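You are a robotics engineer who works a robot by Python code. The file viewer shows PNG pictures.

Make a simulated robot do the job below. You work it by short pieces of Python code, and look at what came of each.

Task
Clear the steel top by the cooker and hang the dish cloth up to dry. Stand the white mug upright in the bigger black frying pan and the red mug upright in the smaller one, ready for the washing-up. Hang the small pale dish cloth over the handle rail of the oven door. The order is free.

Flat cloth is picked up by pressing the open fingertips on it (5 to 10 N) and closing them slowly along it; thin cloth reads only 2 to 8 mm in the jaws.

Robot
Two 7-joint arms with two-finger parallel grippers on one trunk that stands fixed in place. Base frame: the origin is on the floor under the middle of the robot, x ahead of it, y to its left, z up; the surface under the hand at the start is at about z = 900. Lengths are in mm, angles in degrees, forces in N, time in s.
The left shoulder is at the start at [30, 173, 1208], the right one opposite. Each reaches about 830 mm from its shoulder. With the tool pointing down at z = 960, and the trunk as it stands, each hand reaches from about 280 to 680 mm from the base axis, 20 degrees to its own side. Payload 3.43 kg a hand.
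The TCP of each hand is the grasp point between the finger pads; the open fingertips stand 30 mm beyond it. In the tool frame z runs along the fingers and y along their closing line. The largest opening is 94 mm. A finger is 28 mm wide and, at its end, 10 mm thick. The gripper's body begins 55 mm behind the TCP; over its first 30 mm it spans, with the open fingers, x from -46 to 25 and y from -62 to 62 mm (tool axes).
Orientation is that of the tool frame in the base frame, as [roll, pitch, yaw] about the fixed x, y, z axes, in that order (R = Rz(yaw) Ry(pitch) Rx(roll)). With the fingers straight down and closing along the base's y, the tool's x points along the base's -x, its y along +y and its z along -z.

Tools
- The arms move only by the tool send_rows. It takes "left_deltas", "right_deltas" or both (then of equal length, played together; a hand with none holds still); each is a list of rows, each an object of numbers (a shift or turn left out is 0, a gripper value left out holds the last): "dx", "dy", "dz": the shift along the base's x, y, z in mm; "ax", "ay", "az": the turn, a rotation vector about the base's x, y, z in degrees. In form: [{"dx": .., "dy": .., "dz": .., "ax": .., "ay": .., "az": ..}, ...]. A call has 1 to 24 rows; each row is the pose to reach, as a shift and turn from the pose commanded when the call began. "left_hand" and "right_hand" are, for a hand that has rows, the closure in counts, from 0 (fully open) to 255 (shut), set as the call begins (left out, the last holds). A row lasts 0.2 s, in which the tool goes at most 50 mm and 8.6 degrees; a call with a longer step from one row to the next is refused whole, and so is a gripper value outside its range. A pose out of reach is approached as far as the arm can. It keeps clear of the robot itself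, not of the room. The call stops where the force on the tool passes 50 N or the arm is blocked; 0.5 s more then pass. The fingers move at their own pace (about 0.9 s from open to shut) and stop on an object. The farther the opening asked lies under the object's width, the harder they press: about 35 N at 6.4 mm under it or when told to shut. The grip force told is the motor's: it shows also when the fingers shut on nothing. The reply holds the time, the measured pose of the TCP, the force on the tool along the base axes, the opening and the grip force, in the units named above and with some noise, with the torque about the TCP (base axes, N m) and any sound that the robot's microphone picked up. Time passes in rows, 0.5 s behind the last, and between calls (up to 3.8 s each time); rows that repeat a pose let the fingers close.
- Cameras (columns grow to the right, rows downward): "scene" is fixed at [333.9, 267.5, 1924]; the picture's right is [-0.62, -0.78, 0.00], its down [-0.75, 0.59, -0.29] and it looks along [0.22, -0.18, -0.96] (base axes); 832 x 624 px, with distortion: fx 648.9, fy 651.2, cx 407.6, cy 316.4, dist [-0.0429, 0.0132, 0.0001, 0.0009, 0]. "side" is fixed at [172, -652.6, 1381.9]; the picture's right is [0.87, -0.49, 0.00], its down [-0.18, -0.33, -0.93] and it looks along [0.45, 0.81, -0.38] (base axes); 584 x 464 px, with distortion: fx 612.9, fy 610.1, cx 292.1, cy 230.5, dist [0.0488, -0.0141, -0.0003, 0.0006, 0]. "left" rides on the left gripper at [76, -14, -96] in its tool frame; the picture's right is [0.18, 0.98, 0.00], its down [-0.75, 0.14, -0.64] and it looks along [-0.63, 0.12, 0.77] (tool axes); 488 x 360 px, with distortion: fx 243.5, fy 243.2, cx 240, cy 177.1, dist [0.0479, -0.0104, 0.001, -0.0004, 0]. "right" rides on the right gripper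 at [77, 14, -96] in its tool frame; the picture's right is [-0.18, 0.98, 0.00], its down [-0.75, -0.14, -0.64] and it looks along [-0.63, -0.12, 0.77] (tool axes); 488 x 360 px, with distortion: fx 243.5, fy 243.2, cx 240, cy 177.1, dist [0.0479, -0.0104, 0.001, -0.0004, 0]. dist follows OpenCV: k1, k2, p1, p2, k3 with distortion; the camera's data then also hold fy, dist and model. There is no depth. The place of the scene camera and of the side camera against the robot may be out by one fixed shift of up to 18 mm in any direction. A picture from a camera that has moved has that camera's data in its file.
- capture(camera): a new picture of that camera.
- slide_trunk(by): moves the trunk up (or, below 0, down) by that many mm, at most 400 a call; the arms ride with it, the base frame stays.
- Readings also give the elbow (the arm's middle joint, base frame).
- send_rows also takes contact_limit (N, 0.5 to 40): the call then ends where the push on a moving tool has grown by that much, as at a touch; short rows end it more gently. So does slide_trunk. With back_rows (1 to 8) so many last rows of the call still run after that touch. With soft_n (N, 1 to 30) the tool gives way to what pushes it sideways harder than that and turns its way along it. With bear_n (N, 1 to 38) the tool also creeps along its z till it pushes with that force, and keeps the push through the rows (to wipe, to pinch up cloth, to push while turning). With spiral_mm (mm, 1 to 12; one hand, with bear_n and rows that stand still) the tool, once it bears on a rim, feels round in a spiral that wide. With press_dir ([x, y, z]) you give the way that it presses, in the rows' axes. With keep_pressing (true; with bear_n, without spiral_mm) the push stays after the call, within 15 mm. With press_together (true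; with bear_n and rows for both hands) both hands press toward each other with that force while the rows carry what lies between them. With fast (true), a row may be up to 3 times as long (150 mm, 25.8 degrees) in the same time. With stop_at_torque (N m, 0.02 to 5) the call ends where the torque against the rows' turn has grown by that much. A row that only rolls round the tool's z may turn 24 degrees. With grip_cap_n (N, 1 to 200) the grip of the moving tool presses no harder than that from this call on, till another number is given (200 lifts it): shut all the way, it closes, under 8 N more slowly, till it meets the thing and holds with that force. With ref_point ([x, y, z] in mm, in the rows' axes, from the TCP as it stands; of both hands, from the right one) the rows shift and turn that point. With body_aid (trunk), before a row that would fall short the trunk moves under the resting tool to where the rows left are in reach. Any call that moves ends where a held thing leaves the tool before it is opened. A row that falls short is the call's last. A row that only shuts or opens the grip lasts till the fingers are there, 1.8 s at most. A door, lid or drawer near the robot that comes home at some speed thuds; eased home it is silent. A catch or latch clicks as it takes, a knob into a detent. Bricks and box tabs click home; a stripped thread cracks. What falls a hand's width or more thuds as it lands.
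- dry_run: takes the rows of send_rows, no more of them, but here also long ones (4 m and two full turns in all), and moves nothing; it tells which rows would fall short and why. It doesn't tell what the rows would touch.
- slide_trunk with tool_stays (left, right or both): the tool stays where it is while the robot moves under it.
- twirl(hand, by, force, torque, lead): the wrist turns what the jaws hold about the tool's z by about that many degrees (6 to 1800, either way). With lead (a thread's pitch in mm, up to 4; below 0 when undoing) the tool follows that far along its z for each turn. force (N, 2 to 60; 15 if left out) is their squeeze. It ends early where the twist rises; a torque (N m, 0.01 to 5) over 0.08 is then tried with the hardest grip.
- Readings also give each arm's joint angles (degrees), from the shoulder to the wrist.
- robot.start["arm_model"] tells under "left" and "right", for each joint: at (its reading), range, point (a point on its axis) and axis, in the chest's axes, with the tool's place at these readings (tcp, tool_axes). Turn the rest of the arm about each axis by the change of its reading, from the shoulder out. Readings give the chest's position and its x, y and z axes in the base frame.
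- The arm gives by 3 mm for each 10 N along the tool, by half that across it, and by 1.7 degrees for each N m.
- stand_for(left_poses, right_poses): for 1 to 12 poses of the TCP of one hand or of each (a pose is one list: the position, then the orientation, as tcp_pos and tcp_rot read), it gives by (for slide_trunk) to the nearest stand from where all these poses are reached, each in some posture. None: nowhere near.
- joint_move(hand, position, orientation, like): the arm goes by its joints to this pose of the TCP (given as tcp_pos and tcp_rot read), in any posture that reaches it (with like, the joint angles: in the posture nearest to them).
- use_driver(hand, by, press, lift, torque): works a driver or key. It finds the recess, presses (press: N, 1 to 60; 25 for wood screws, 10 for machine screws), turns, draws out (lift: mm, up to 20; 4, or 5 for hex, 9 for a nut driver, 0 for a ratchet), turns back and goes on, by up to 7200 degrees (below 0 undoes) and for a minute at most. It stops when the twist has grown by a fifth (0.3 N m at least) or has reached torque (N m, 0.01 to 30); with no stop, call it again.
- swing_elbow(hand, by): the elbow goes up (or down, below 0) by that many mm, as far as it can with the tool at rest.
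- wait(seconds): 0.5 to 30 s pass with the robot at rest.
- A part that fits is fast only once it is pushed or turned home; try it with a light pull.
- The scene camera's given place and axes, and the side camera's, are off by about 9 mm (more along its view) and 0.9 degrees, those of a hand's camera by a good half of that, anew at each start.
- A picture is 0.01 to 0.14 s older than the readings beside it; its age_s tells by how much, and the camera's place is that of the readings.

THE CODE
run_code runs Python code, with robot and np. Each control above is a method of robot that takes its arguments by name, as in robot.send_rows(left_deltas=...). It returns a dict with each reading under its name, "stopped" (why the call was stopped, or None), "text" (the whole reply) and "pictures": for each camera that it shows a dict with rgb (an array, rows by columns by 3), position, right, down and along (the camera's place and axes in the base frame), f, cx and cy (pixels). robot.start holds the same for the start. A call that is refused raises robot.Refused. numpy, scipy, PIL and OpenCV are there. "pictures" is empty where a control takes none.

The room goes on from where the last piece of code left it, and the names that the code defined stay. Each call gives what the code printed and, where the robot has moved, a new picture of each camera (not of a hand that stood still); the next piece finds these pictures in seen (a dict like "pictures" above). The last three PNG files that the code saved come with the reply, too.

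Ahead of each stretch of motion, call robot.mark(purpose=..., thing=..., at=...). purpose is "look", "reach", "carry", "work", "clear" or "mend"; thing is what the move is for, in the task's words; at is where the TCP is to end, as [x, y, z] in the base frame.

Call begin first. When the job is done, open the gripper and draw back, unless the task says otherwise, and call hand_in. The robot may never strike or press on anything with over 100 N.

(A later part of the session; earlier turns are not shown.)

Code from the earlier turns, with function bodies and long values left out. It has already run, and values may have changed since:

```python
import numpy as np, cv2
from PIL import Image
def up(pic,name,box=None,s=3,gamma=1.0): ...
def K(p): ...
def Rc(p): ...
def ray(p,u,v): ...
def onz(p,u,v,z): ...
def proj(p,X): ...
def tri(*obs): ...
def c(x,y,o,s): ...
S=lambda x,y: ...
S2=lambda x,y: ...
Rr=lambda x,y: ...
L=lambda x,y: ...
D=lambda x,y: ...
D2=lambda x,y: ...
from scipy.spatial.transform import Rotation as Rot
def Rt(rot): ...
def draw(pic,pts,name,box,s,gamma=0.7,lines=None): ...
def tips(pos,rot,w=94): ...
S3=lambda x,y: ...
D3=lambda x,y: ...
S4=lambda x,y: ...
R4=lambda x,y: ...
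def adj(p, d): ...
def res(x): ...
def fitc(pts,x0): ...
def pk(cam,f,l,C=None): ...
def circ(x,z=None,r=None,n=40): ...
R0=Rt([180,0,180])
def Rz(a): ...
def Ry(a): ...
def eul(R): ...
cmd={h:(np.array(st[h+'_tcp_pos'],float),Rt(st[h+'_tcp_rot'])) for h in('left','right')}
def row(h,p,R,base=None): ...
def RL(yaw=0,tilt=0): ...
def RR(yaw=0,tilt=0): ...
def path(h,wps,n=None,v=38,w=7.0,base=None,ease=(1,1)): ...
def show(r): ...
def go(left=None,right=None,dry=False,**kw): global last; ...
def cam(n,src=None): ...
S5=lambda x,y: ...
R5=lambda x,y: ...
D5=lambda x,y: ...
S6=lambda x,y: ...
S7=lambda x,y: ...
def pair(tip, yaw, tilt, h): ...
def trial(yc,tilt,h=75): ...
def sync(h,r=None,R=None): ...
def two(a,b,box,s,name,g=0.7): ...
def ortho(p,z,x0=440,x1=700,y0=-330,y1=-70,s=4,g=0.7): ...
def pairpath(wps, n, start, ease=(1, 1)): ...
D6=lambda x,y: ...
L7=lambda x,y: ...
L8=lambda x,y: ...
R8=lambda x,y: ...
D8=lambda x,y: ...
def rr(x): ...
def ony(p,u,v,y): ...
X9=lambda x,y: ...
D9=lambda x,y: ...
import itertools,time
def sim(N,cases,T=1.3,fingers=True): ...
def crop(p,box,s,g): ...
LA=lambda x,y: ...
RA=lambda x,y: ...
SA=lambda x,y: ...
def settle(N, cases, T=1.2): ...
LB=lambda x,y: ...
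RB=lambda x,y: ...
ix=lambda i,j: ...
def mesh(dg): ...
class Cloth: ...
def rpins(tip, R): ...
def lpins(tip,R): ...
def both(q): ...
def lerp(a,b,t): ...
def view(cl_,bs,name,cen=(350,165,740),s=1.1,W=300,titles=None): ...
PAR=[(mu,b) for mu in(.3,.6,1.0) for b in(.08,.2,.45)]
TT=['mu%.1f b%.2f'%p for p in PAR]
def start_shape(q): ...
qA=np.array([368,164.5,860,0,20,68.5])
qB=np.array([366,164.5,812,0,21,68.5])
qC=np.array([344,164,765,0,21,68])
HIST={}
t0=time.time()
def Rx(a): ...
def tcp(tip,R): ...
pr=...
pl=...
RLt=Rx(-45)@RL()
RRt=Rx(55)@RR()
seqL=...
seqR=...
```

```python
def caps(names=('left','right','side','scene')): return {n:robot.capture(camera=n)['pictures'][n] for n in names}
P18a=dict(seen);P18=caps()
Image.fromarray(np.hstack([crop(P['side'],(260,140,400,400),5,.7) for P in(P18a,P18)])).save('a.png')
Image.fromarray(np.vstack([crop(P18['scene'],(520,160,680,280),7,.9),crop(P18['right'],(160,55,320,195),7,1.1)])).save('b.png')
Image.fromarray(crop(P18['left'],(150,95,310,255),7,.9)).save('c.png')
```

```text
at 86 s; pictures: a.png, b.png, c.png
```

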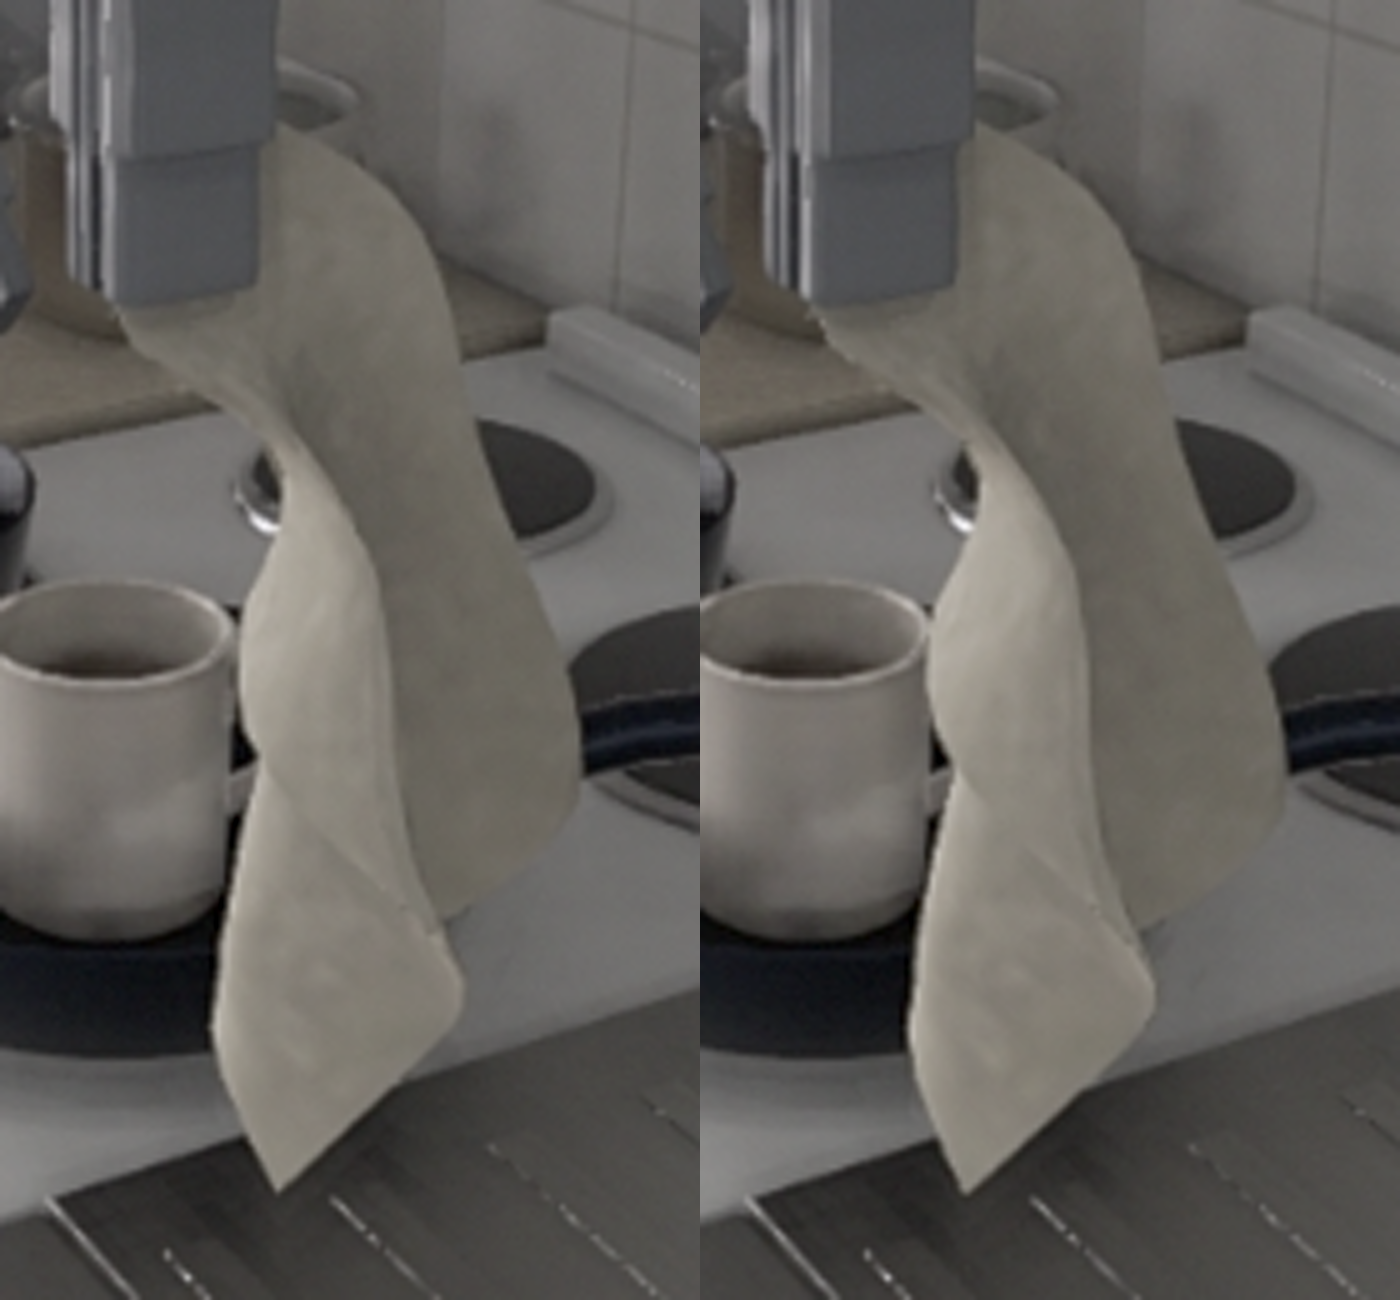

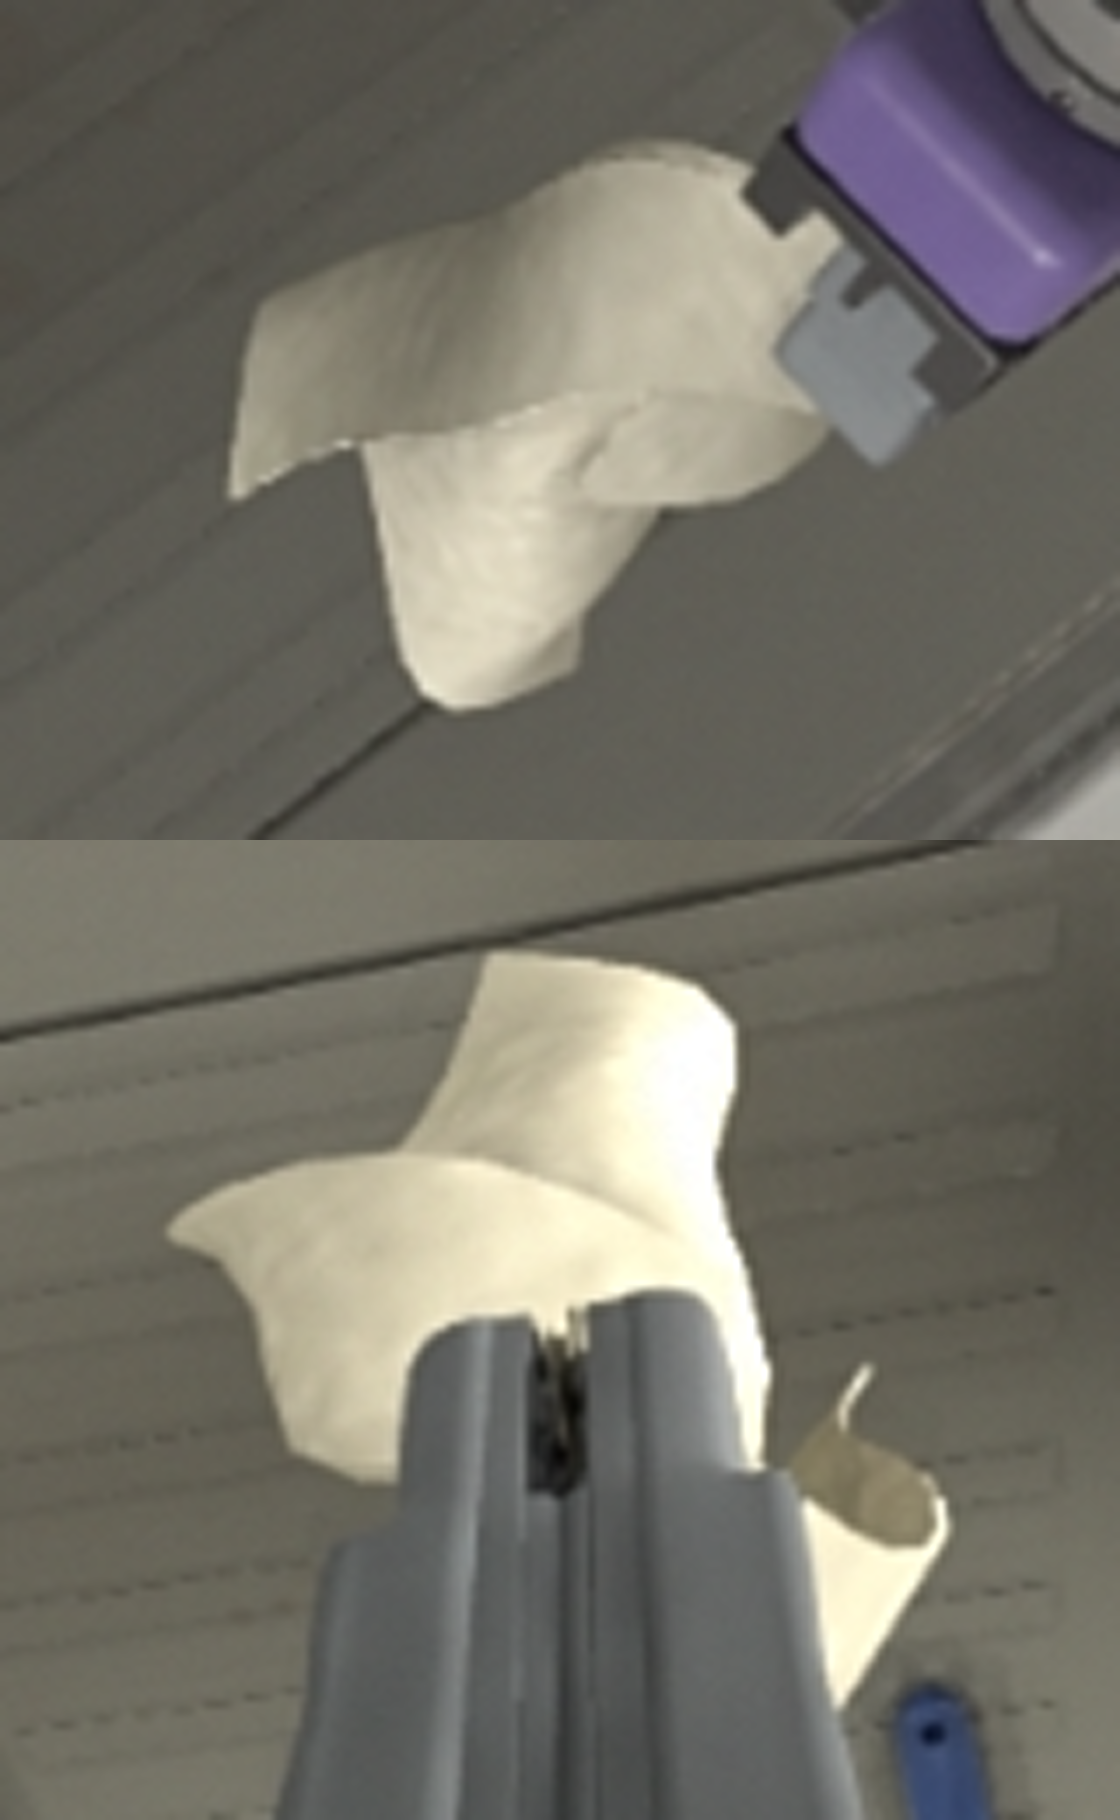

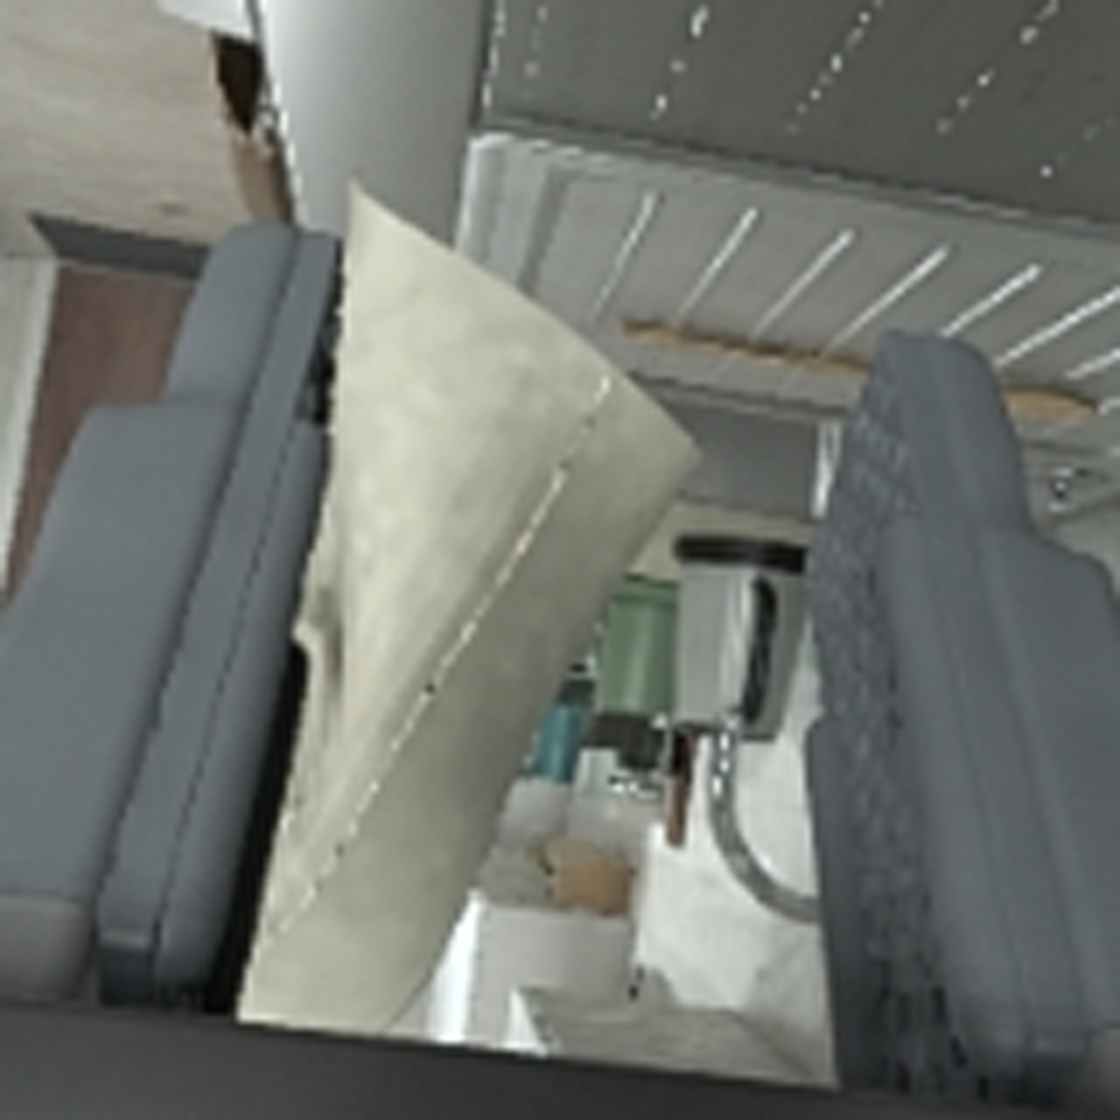

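```python
cl,cr,cd,cs=[cam(n,P18) for n in('left','right','side','scene')]
fS=lambda x,y:c(x,y,(520,160),7);fR=lambda x,y:c(x,y-840,(160,55),7);fL=lambda x,y:c(x,y,(150,95),7);fD=lambda x,y:c(x-700,y,(260,140),5)
print('B',tri((cd,*fD(967,1195)),(cr,*fR(490,952)),(cs,*fS(578,667))))
print('D',tri((cd,*fD(1130,940)),(cr,*fR(167,1235))))
print('A?',tri((cs,*fS(233,498)),(cl,*fL(605,385))),tri((cs,*fS(233,498)),(cr,*fR(868,1365))),tri((cs,*fS(233,498)),(cl,*fL(352,180))))
print('bend34',tri((cs,*fS(440,708)),(cr,*fR(728,1015)),(cd,*fD(912,1040))),tri((cs,*fS(440,708)),(cl,*fL(352,180))))
print('fold14',tri((cs,*fS(260,300)),(cl,*fL(698,455)),(cd,*fD(1283,810))))
print('hem bend',tri((cd,*fD(1155,1000)),(cr,*fR(300,1455))),tri((cd,*fD(1155,1000)),(cr,*fR(440,1090))))
# epipolar help: where A may lie in the other pictures
o,d=ray(cs,*fS(233,498));line=np.array([o+d*(z-o[2])/d[2] for z in np.arange(1000,1140,10)]);print(line.round(0)[::2].tolist())
draw(cl,line,'a.png',(150,95,310,255),6,.9);draw(cr,line,'b.png',(200,55,330,195),7,1.1);draw(cd,line,'c.png',(280,200,420,400),5,.7)
```

```text
B (array([ 445.3, -208.9, 1005.5]), [0.1, 1.3, 1.2])
D (array([ 451. , -255.2, 1088.8]), [0.3, 0.3])
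A? (array([ 510.9, -150.4, 1061.1]), [0.2, 0.2]) (array([ 511.5, -152.7, 1054.9]), [0.9, 0.9]) (array([ 483.6, -153.9, 1035.6]), [32.3, 32.3])
bend34 (array([ 456.1, -170.4, 1019.7]), [2.1, 2.7, 2.1]) (array([ 453.5, -171.6, 1021. ]), [2.3, 2.3])
fold14 (array([ 539.2, -186.3, 1063. ]), [2.7, 3.6, 3.1])
hem bend (array([ 480.6, -245.6, 1073. ]), [16.8, 16.8]) (array([ 465.6, -222.3, 1047.3]), [14.0, 14.0])
[[523.0, -179.0, 1000.0], [519.0, -170.0, 1020.0], [515.0, -160.0, 1040.0], [511.0, -151.0, 1060.0], [507.0, -142.0, 1080.0], [503.0, -132.0, 1100.0], [499.0, -123.0, 1120.0]]
at 86 s; pictures: a.png, b.png, c.png
```

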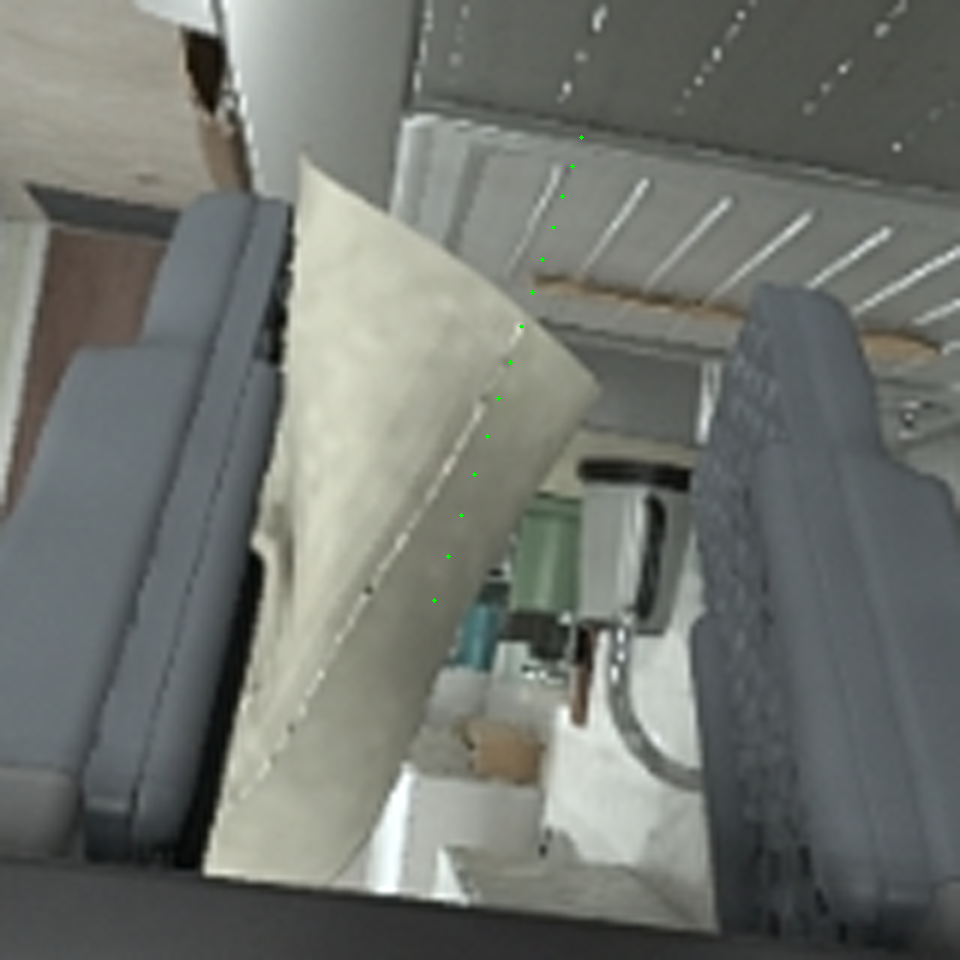

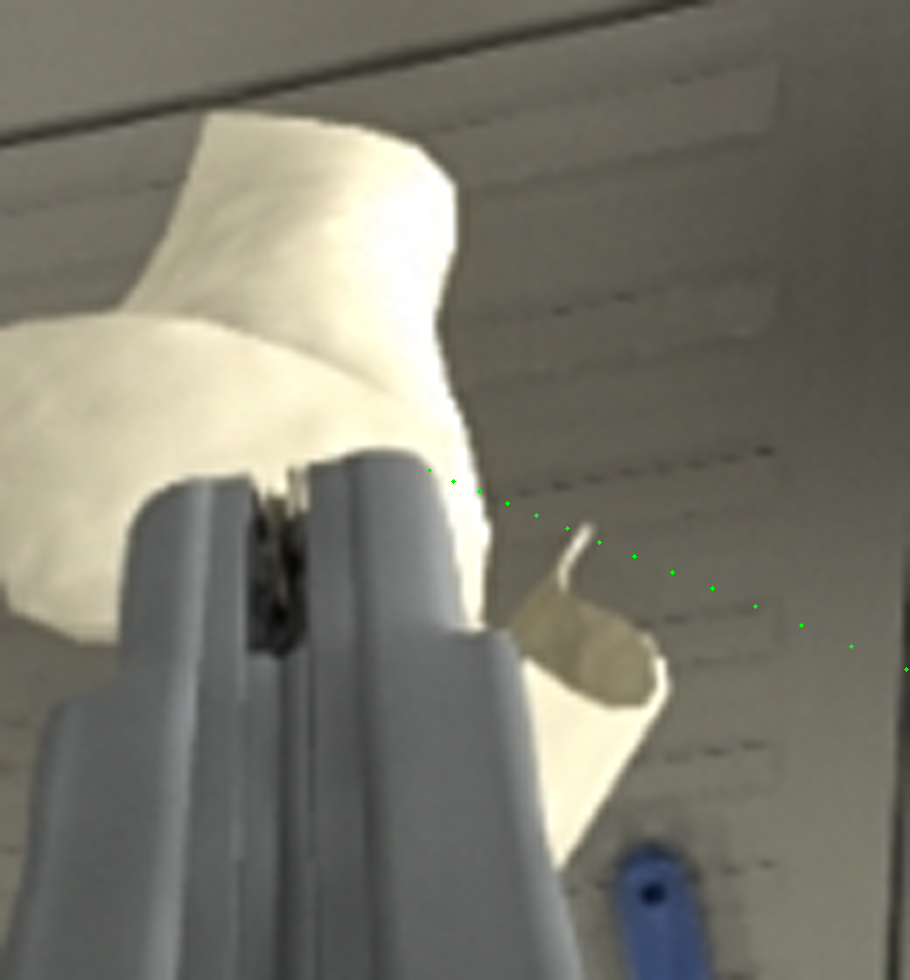

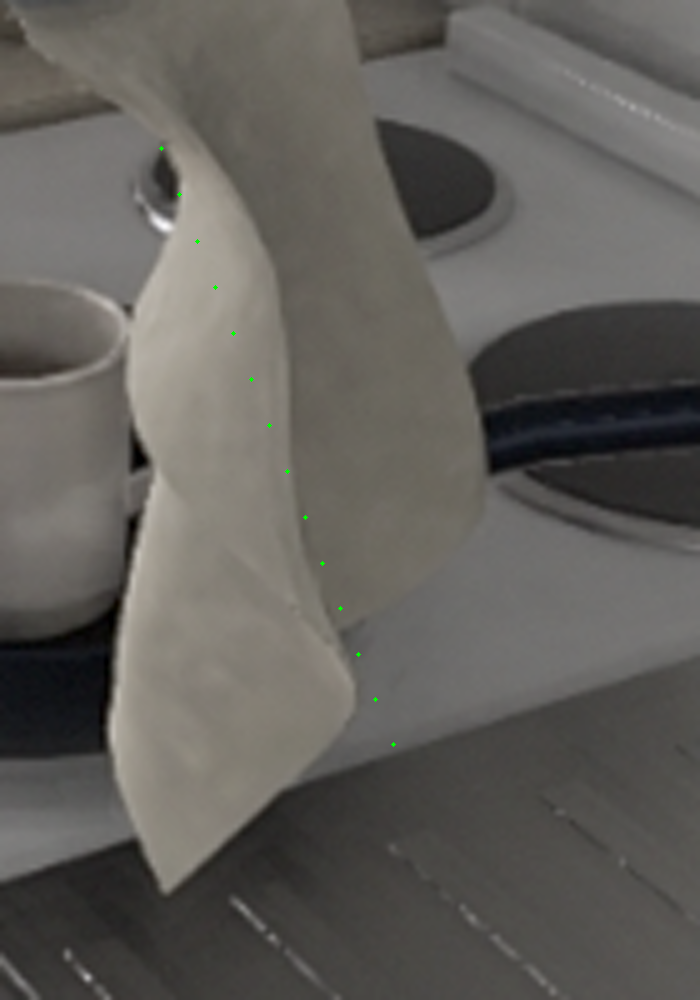

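```python
sync('left');sync('right')
RLh=Rx(-90)@RL();RRh=Rx(65)@RR()
n=24;k=np.arange(n)+.5;sp=np.minimum(1,np.minimum(k/2.2,(n-k)/2.8));tt=np.cumsum(sp)/sp.sum()
p0=cmd['right'][0];pr=[(p0+(np.array([475,-170,1320])-p0)*t,RR(-90+175*t)) for t in tt]
print(np.diff(tt).max()*175)
pl=path('left',[((480,50,1130),Rx(-72)@RL()),tcp((460,-65,1115),RLh)],n=16);pl=[cmd['left']]*8+pl
print(go(left=pl,right=pr,dry=True))
for tl in(90,100):
    Rg=Rx(-tl)@RL()
    seqL=[pl[15],pl[-1],pl[-1],tcp((457,-178,1112),Rg),tcp((460,-150,1160),Rx(-75)@RL()),tcp((470,-100,1260),Rx(-15)@RL()),tcp((470,-100,1260),Rx(-15)@RL()),tcp((470,-100,1160),Rx(-5)@RL())]
    seqR=[pr[7],pr[15],pr[-1],pr[-1],((475,-230,1320),RR(70)),tcp((470,-300,1130),Rx(45)@RR(10)),tcp((470,-160,1090),RRh),tcp((470,-260,1160),Rx(5)@RR())]
    print(tl,go(left=seqL,right=seqR,dry=True))
```

```text
8.133393692470214
every row is in reach
90 every row is in reach
100 every row is in reach
at 86 s; pictures: scene, side
```

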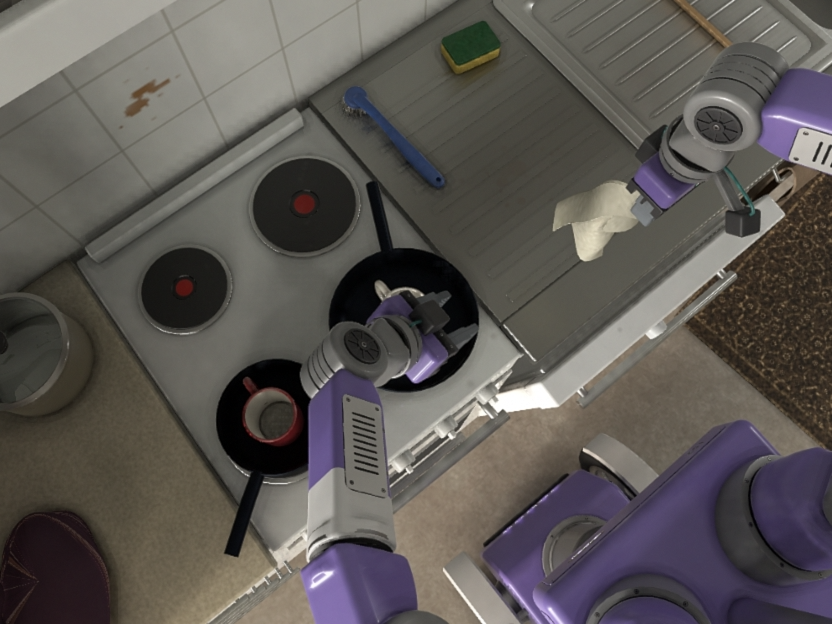

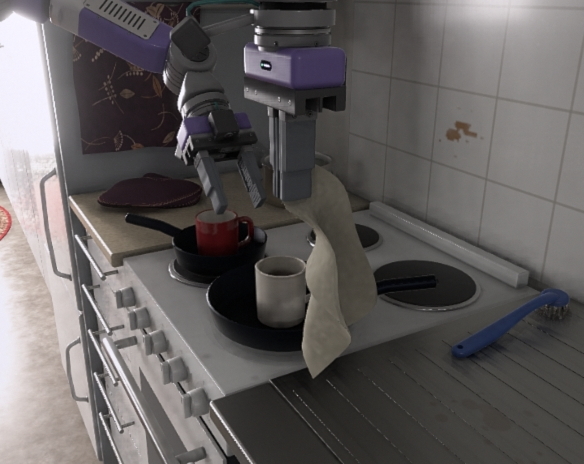

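```python
robot.mark(purpose='mend',thing='dish cloth',at=[458,-148,1112])
r=go(left=pl,right=pr,left_hand=60)
```

```text
stopped: None t 91.7
left [459.9, -33.4, 1114.0] [-107.3, 90.0, 162.8] F [-0.2, -0.3, 0.4] T [-0.01, -0.02, -0.06] w 71.8 gf 0.1 el [272.0, 389.0, 1204.5] q [45.3, 74.0, 58.4, 103.7, 21.6, 37.2, -119.7]
right [475.9, -170.3, 1322.4] [179.9, -0.4, -5.0] F [0.0, -0.2, -0.5] T [-0.01, -0.01, -0.02] w 3.0 gf 4.4 el [193.4, -259.5, 1474.2] q [1.2, 24.1, 23.5, 71.1, -28.3, 93.5, -154.0]
   left joints allow a turn about the tool's z of: [110.0, -320.0]
   right joints allow a turn about the tool's z of: [340.0, -20.0]
   trunk travel left (down, up): [-325.0, 85.0]
   chest position: [0.4, -0.5, 1207.8]
at 92 s; pictures: scene, right, left, side
```

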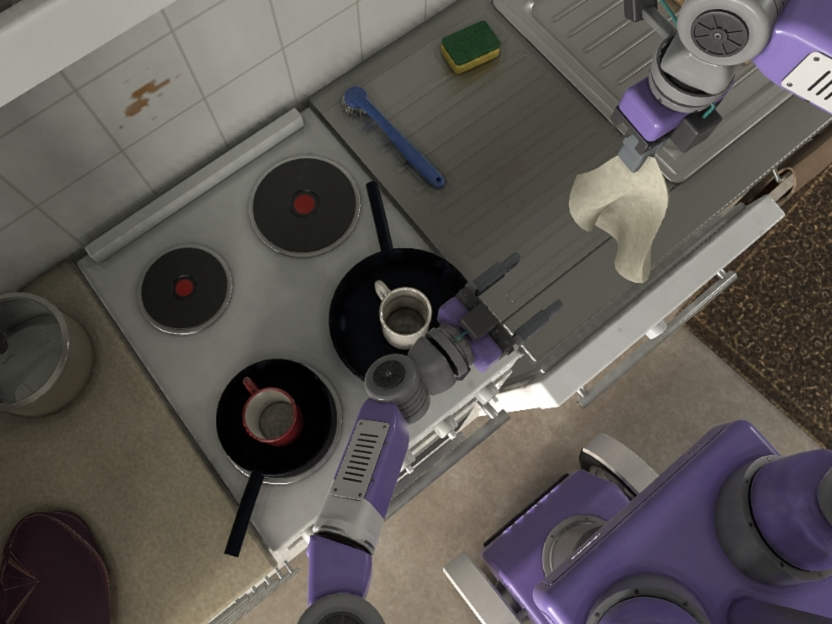

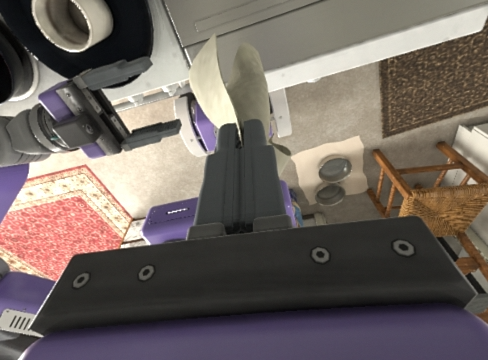

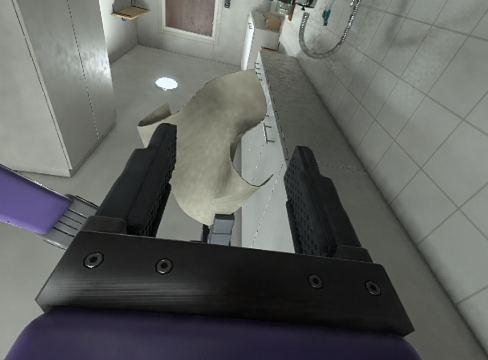

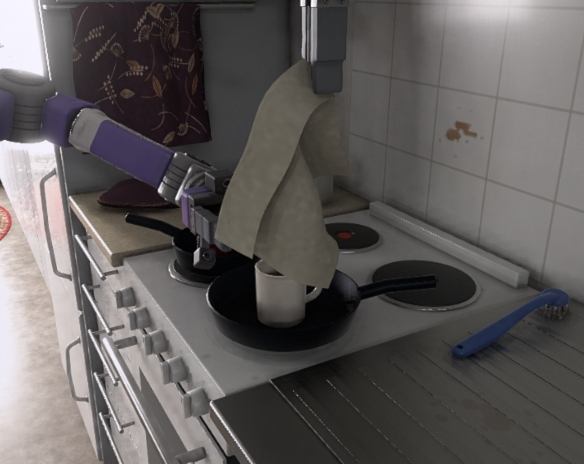

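```python
P19a=dict(seen);P19=caps()
Image.fromarray(np.hstack([crop(P['side'],(220,70,400,330),4,.7) for P in(P19a,P19)])).save('a.png')
Image.fromarray(np.vstack([crop(P19['scene'],(520,130,700,290),6,.9),crop(P19['right'],(150,55,330,195),6,1.1)])).save('b.png')
Image.fromarray(crop(P19['left'],(140,60,340,260),6,.9)).save('c.png')
```

```text
at 93 s; pictures: a.png, b.png, c.png
```

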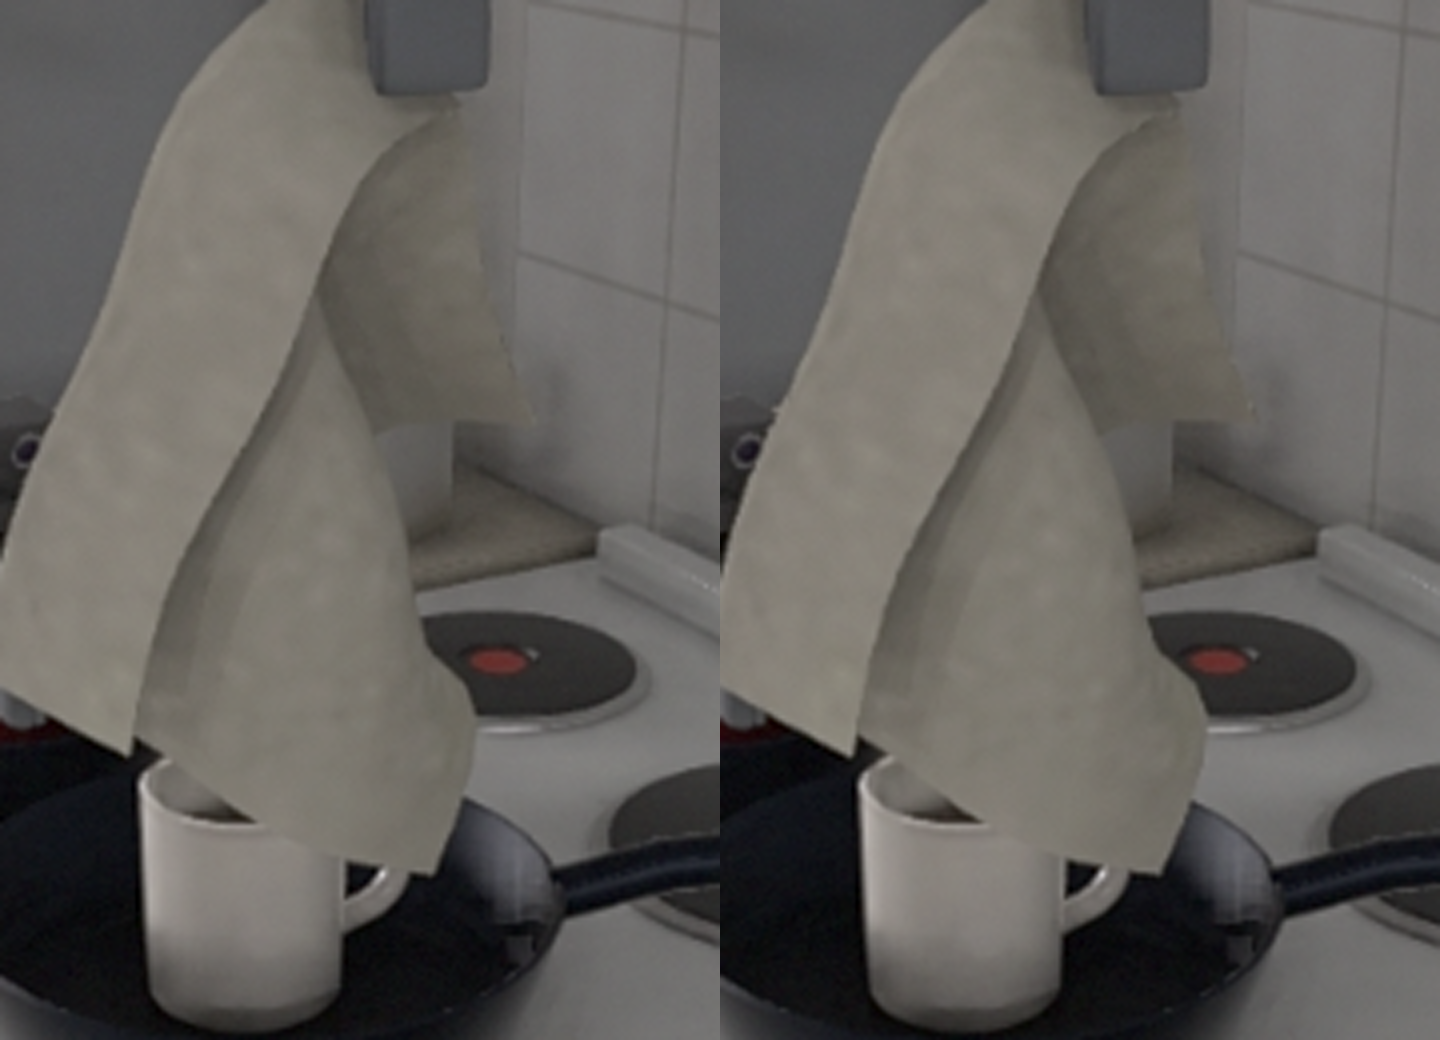

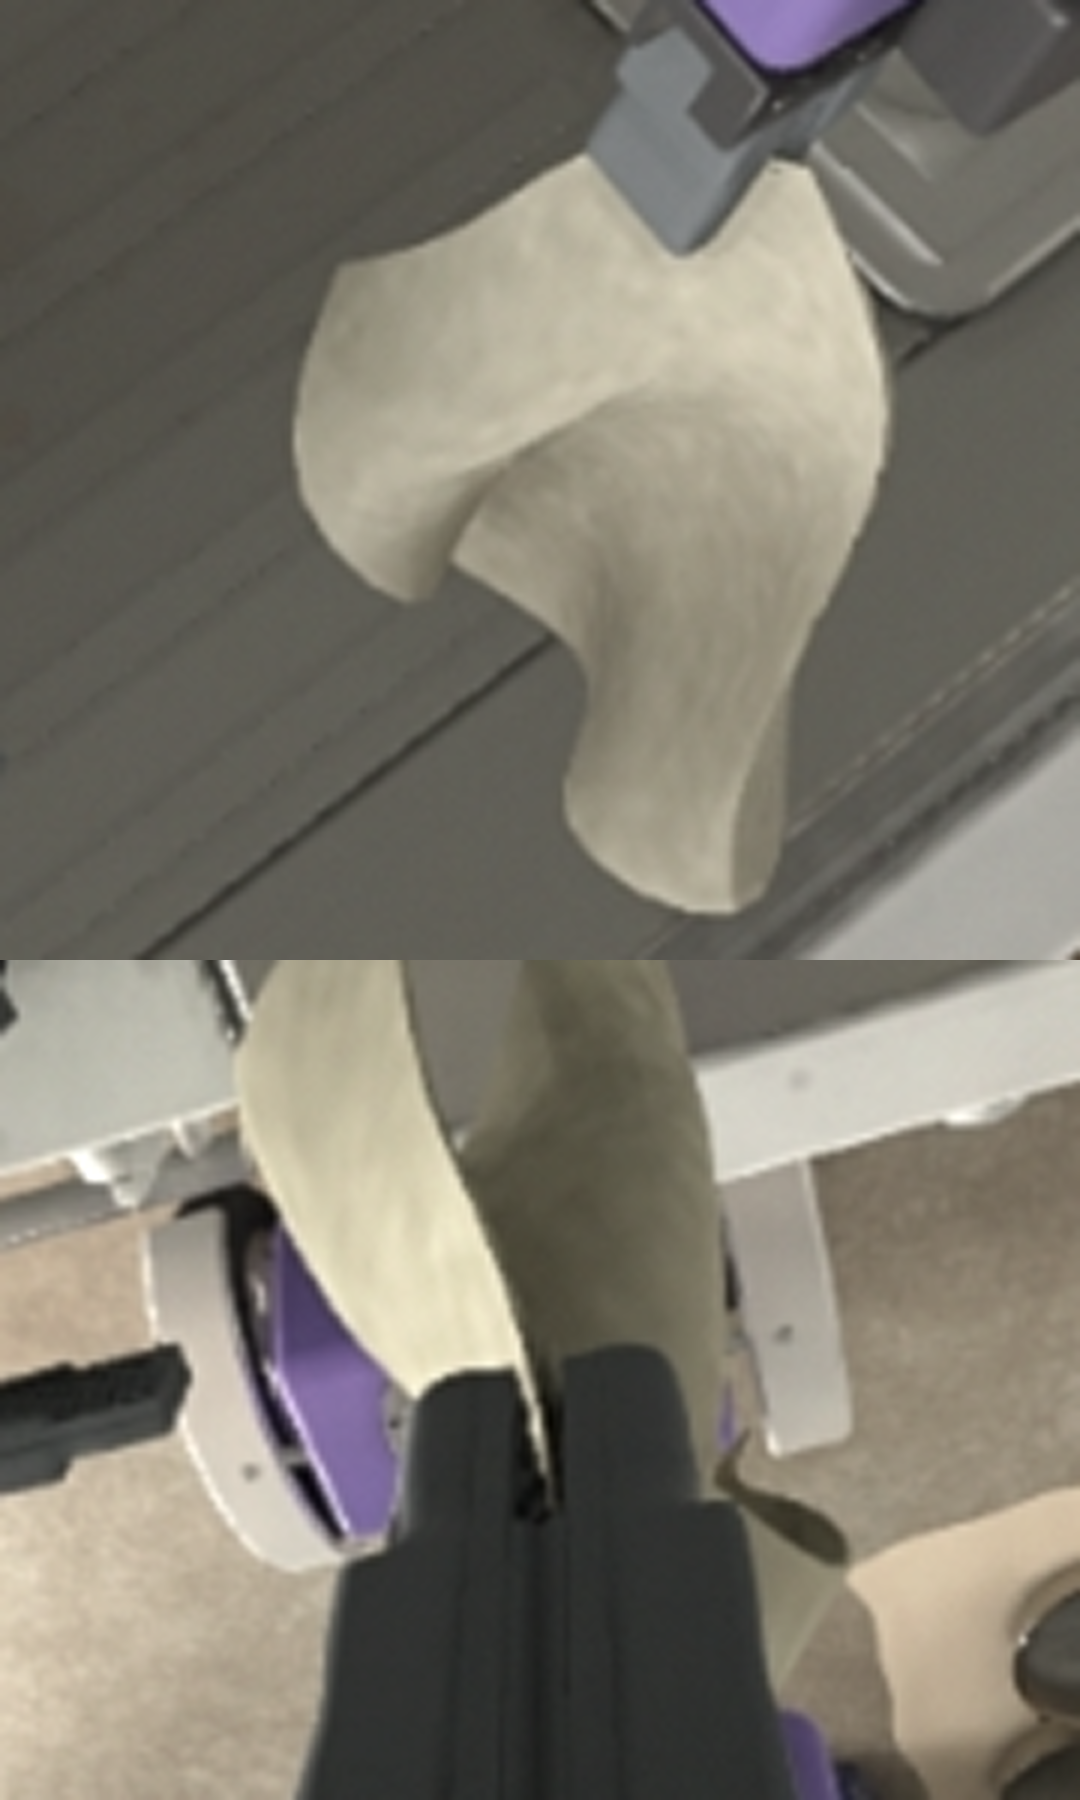

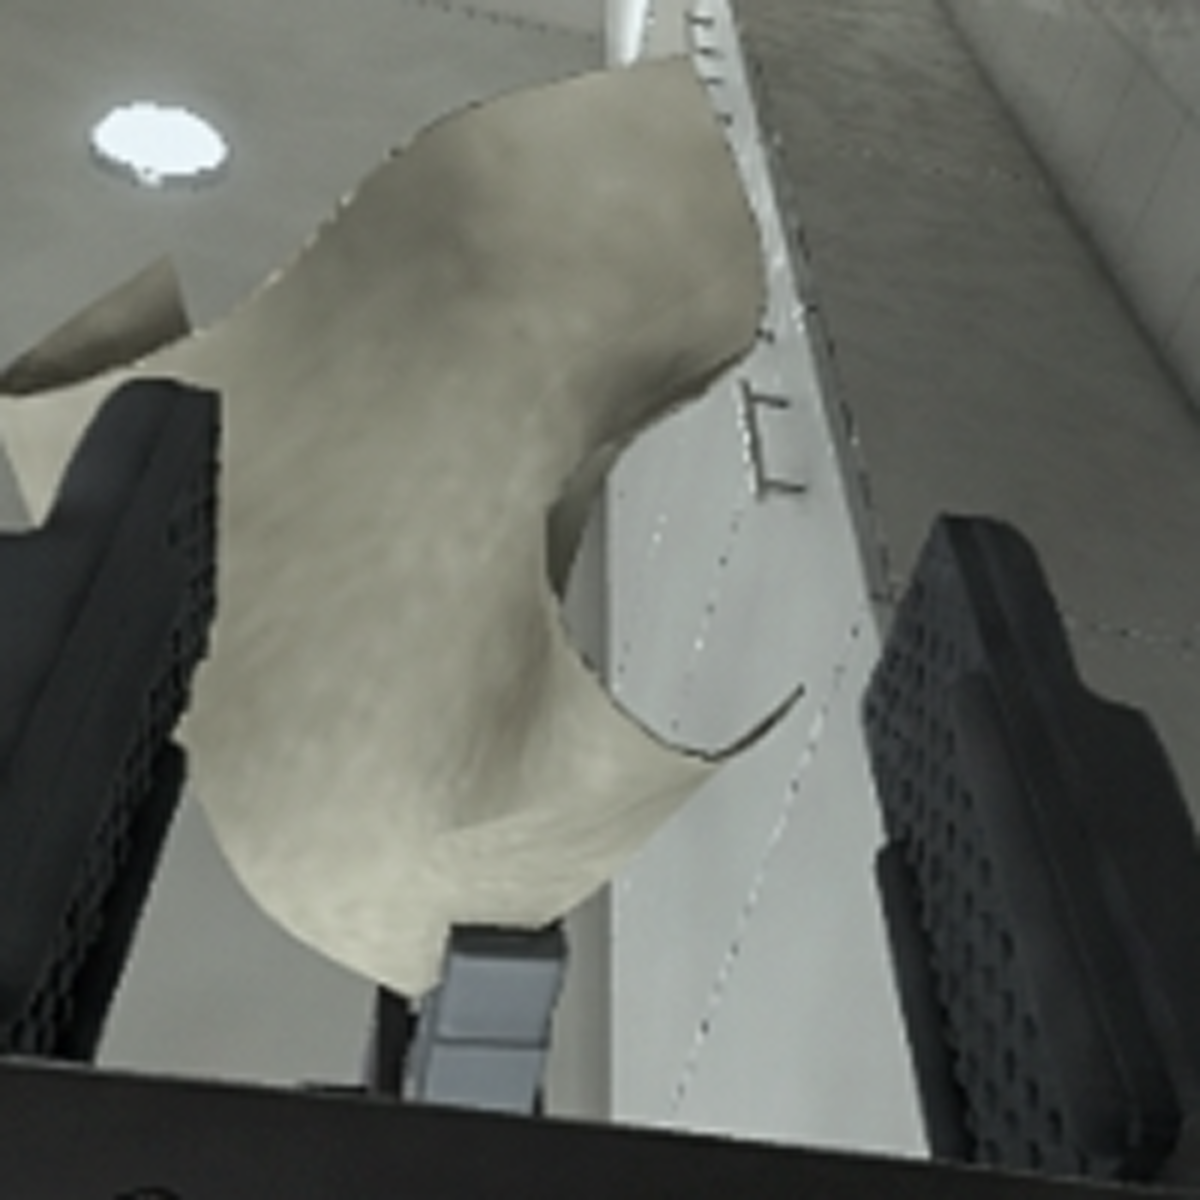

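```python
cl,cr,cd,cs=[cam(n,P19) for n in('left','right','side','scene')]
gD=lambda x,y:c(x-720,y,(220,70),4);gL=lambda x,y:c(x,y,(140,60),6);gS=lambda x,y:c(x,y,(520,130),6)
print('B',tri((cd,*gD(1158,877)),(cl,*gL(690,52))))
print('D',tri((cd,*gD(1258,423)),(cl,*gL(803,688)),(cs,*gS(338,266))))
print('A',tri((cd,*gD(853,757)),(cl,*gL(168,252))))
def curve(pa,la,pb,lb):
    # match points of one edge in picture a to a polyline of the same edge in picture b
    lb=np.array(lb,float);t=np.linspace(0,len(lb)-1,300);q=np.c_[np.interp(t,range(len(lb)),lb[:,0]),np.interp(t,range(len(lb)),lb[:,1])];out=[]
    for u in la:
        rs=[tri((pa,*u),(pb,*v)) for v in q];i=int(np.argmin([r_[1][0] for r_ in rs]));out.append((rs[i][0].tolist(),rs[i][1][0]))
    return out
print('hem');[print(x) for x in curve(cl,[gL(*p) for p in[(730,150),(765,260),(755,345),(700,390),(620,445)]],cd,[gD(*p) for p in[(1158,877),(1190,800),(1207,725),(1195,680),(1160,652),(1140,600)]])]
print('side edge');[print(x) for x in curve(cd,[gD(*p) for p in[(1100,866),(1040,850),(980,815),(920,775),(860,735)]],cl,[gL(*p) for p in[(690,52),(600,68),(500,92),(420,130),(340,205),(270,280),(200,335),(120,372)]])]
Image.fromarray(crop(P19['right'],(170,15,310,135),8,.9)).save('a.png')
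```

```text
B (array([ 474.5, -190.8, 1094.1]), [0.2, 0.2])
D (array([ 521.8, -160.6, 1199.1]), [1.1, 2.1, 1.7])
A (array([ 392.7, -183.2, 1142.2]), [1.1, 1.1])
hem
([484.2, -186.8, 1106.8], 0.1)
([493.7, -180.5, 1121.8], 0.0)
([495.2, -176.2, 1135.3], 0.0)
([487.6, -175.6, 1145.3], 0.0)
([476.3, -180.1, 1161.5], 0.1)
side edge
([465.5, -177.0, 1093.2], 0.0)
([438.4, -192.5, 1111.4], 0.0)
([427.0, -182.6, 1119.5], 0.0)
([418.9, -166.4, 1125.6], 0.1)
([409.7, -151.8, 1133.0], 0.0)
at 93 s; pictures: a.png
```

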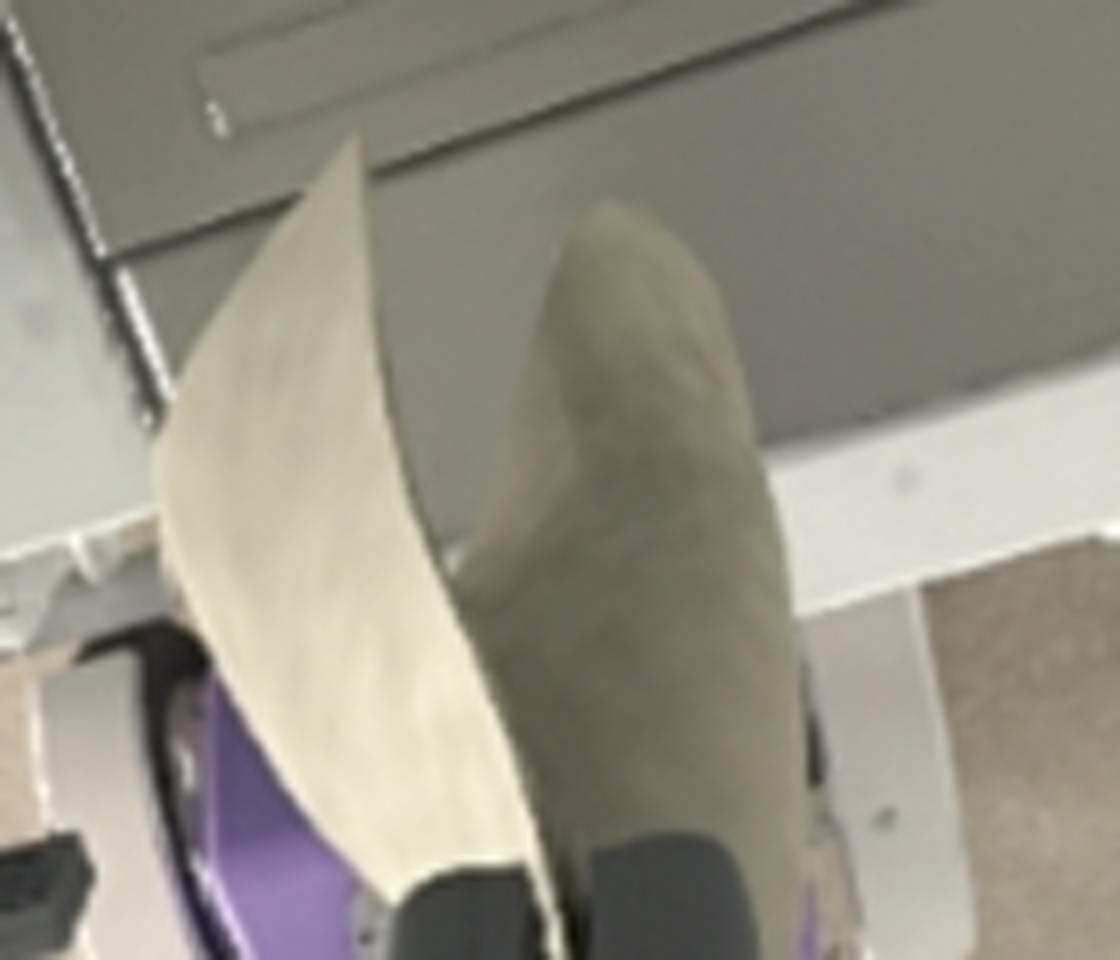

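```python
gR=lambda x,y:c(x,y,(170,15),8)
Dp,e=tri((cd,*gD(1258,423)),(cl,*gL(803,688)),(cs,*gS(338,266)),(cr,*gR(357,130)));print('D',Dp,e)
print('hem from D');[print(x) for x in curve(cr,[gR(*p) for p in[(300,200),(230,305),(175,400),(153,460)]],cl,[gL(*p) for p in[(803,688),(760,730),(715,760),(660,742),(600,680),(555,600)]])]
print('right edge from D');[print(x) for x in curve(cd,[gD(*p) for p in[(1235,350),(1210,280),(1190,200),(1180,130)]],cs,[gS(*p) for p in[(338,266),(390,255),(450,232),(520,192),(588,152)]])]
```

```text
D [ 521.8 -161.1 1199.1] [1.3, 1.9, 2.0, 0.7]
hem from D
([516.9, -153.3, 1192.8], 0.0)
([510.0, -142.8, 1192.3], 0.0)
([502.8, -133.4, 1191.3], 0.0)
([497.7, -128.5, 1191.0], 0.0)
right edge from D
([510.3, -165.1, 1222.4], 0.0)
([504.4, -161.8, 1240.4], 0.0)
([497.9, -161.4, 1261.0], 0.0)
([492.0, -165.2, 1279.1], 0.0)
at 93 s; pictures: none, as the robot has not moved
```

```python
def RLa(az,up): return Rz(az-270)@Rx(-90-up)@RL()
sync('left');sync('right')
Rg=RLa(233,18);zg=Rg[:,2]
pR=np.array([410,-135,1372.]);off=Rz(13)@(np.array([474.5,-190.8,1094.1])-np.array([475.9,-170.3,1322.4]));Bp=pR+off;print(Bp)
tipg=Bp+20*zg-13*Rg[:,0]
pr=path('right',[(pR,RR(98))],n=12)
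pl=path('left',[((470,-15,1135),RLa(255,6)),tcp(tipg-85*zg,Rg)],n=12)
print(pl[-1][0],go(left=pl,right=pr,dry=True))
seqL=[pl[5],pl[-1],tcp(tipg,Rg),tcp((450,-120,1200),RLa(262,-10)),tcp((470,-100,1260),Rx(-20)@RL()),tcp((470,-100,1260),Rx(-20)@RL()),tcp((470,-100,1160),Rx(5)@RL())]
seqR=[pr[5],pr[-1],pr[-1],((460,-200,1360),RR(85)),tcp((470,-300,1200),Rx(35)@RR(20)),tcp((470,-160,1090),RRh),tcp((470,-270,1160),Rx(10)@RR())]
print(go(left=seqL,right=seqR,dry=True))
```

```text
[ 413.24737852 -155.2895178  1143.7       ]
[ 470.03921187  -79.92420945 1126.70712025] every row is in reach
every row is in reach
at 93 s; pictures: scene, side
```

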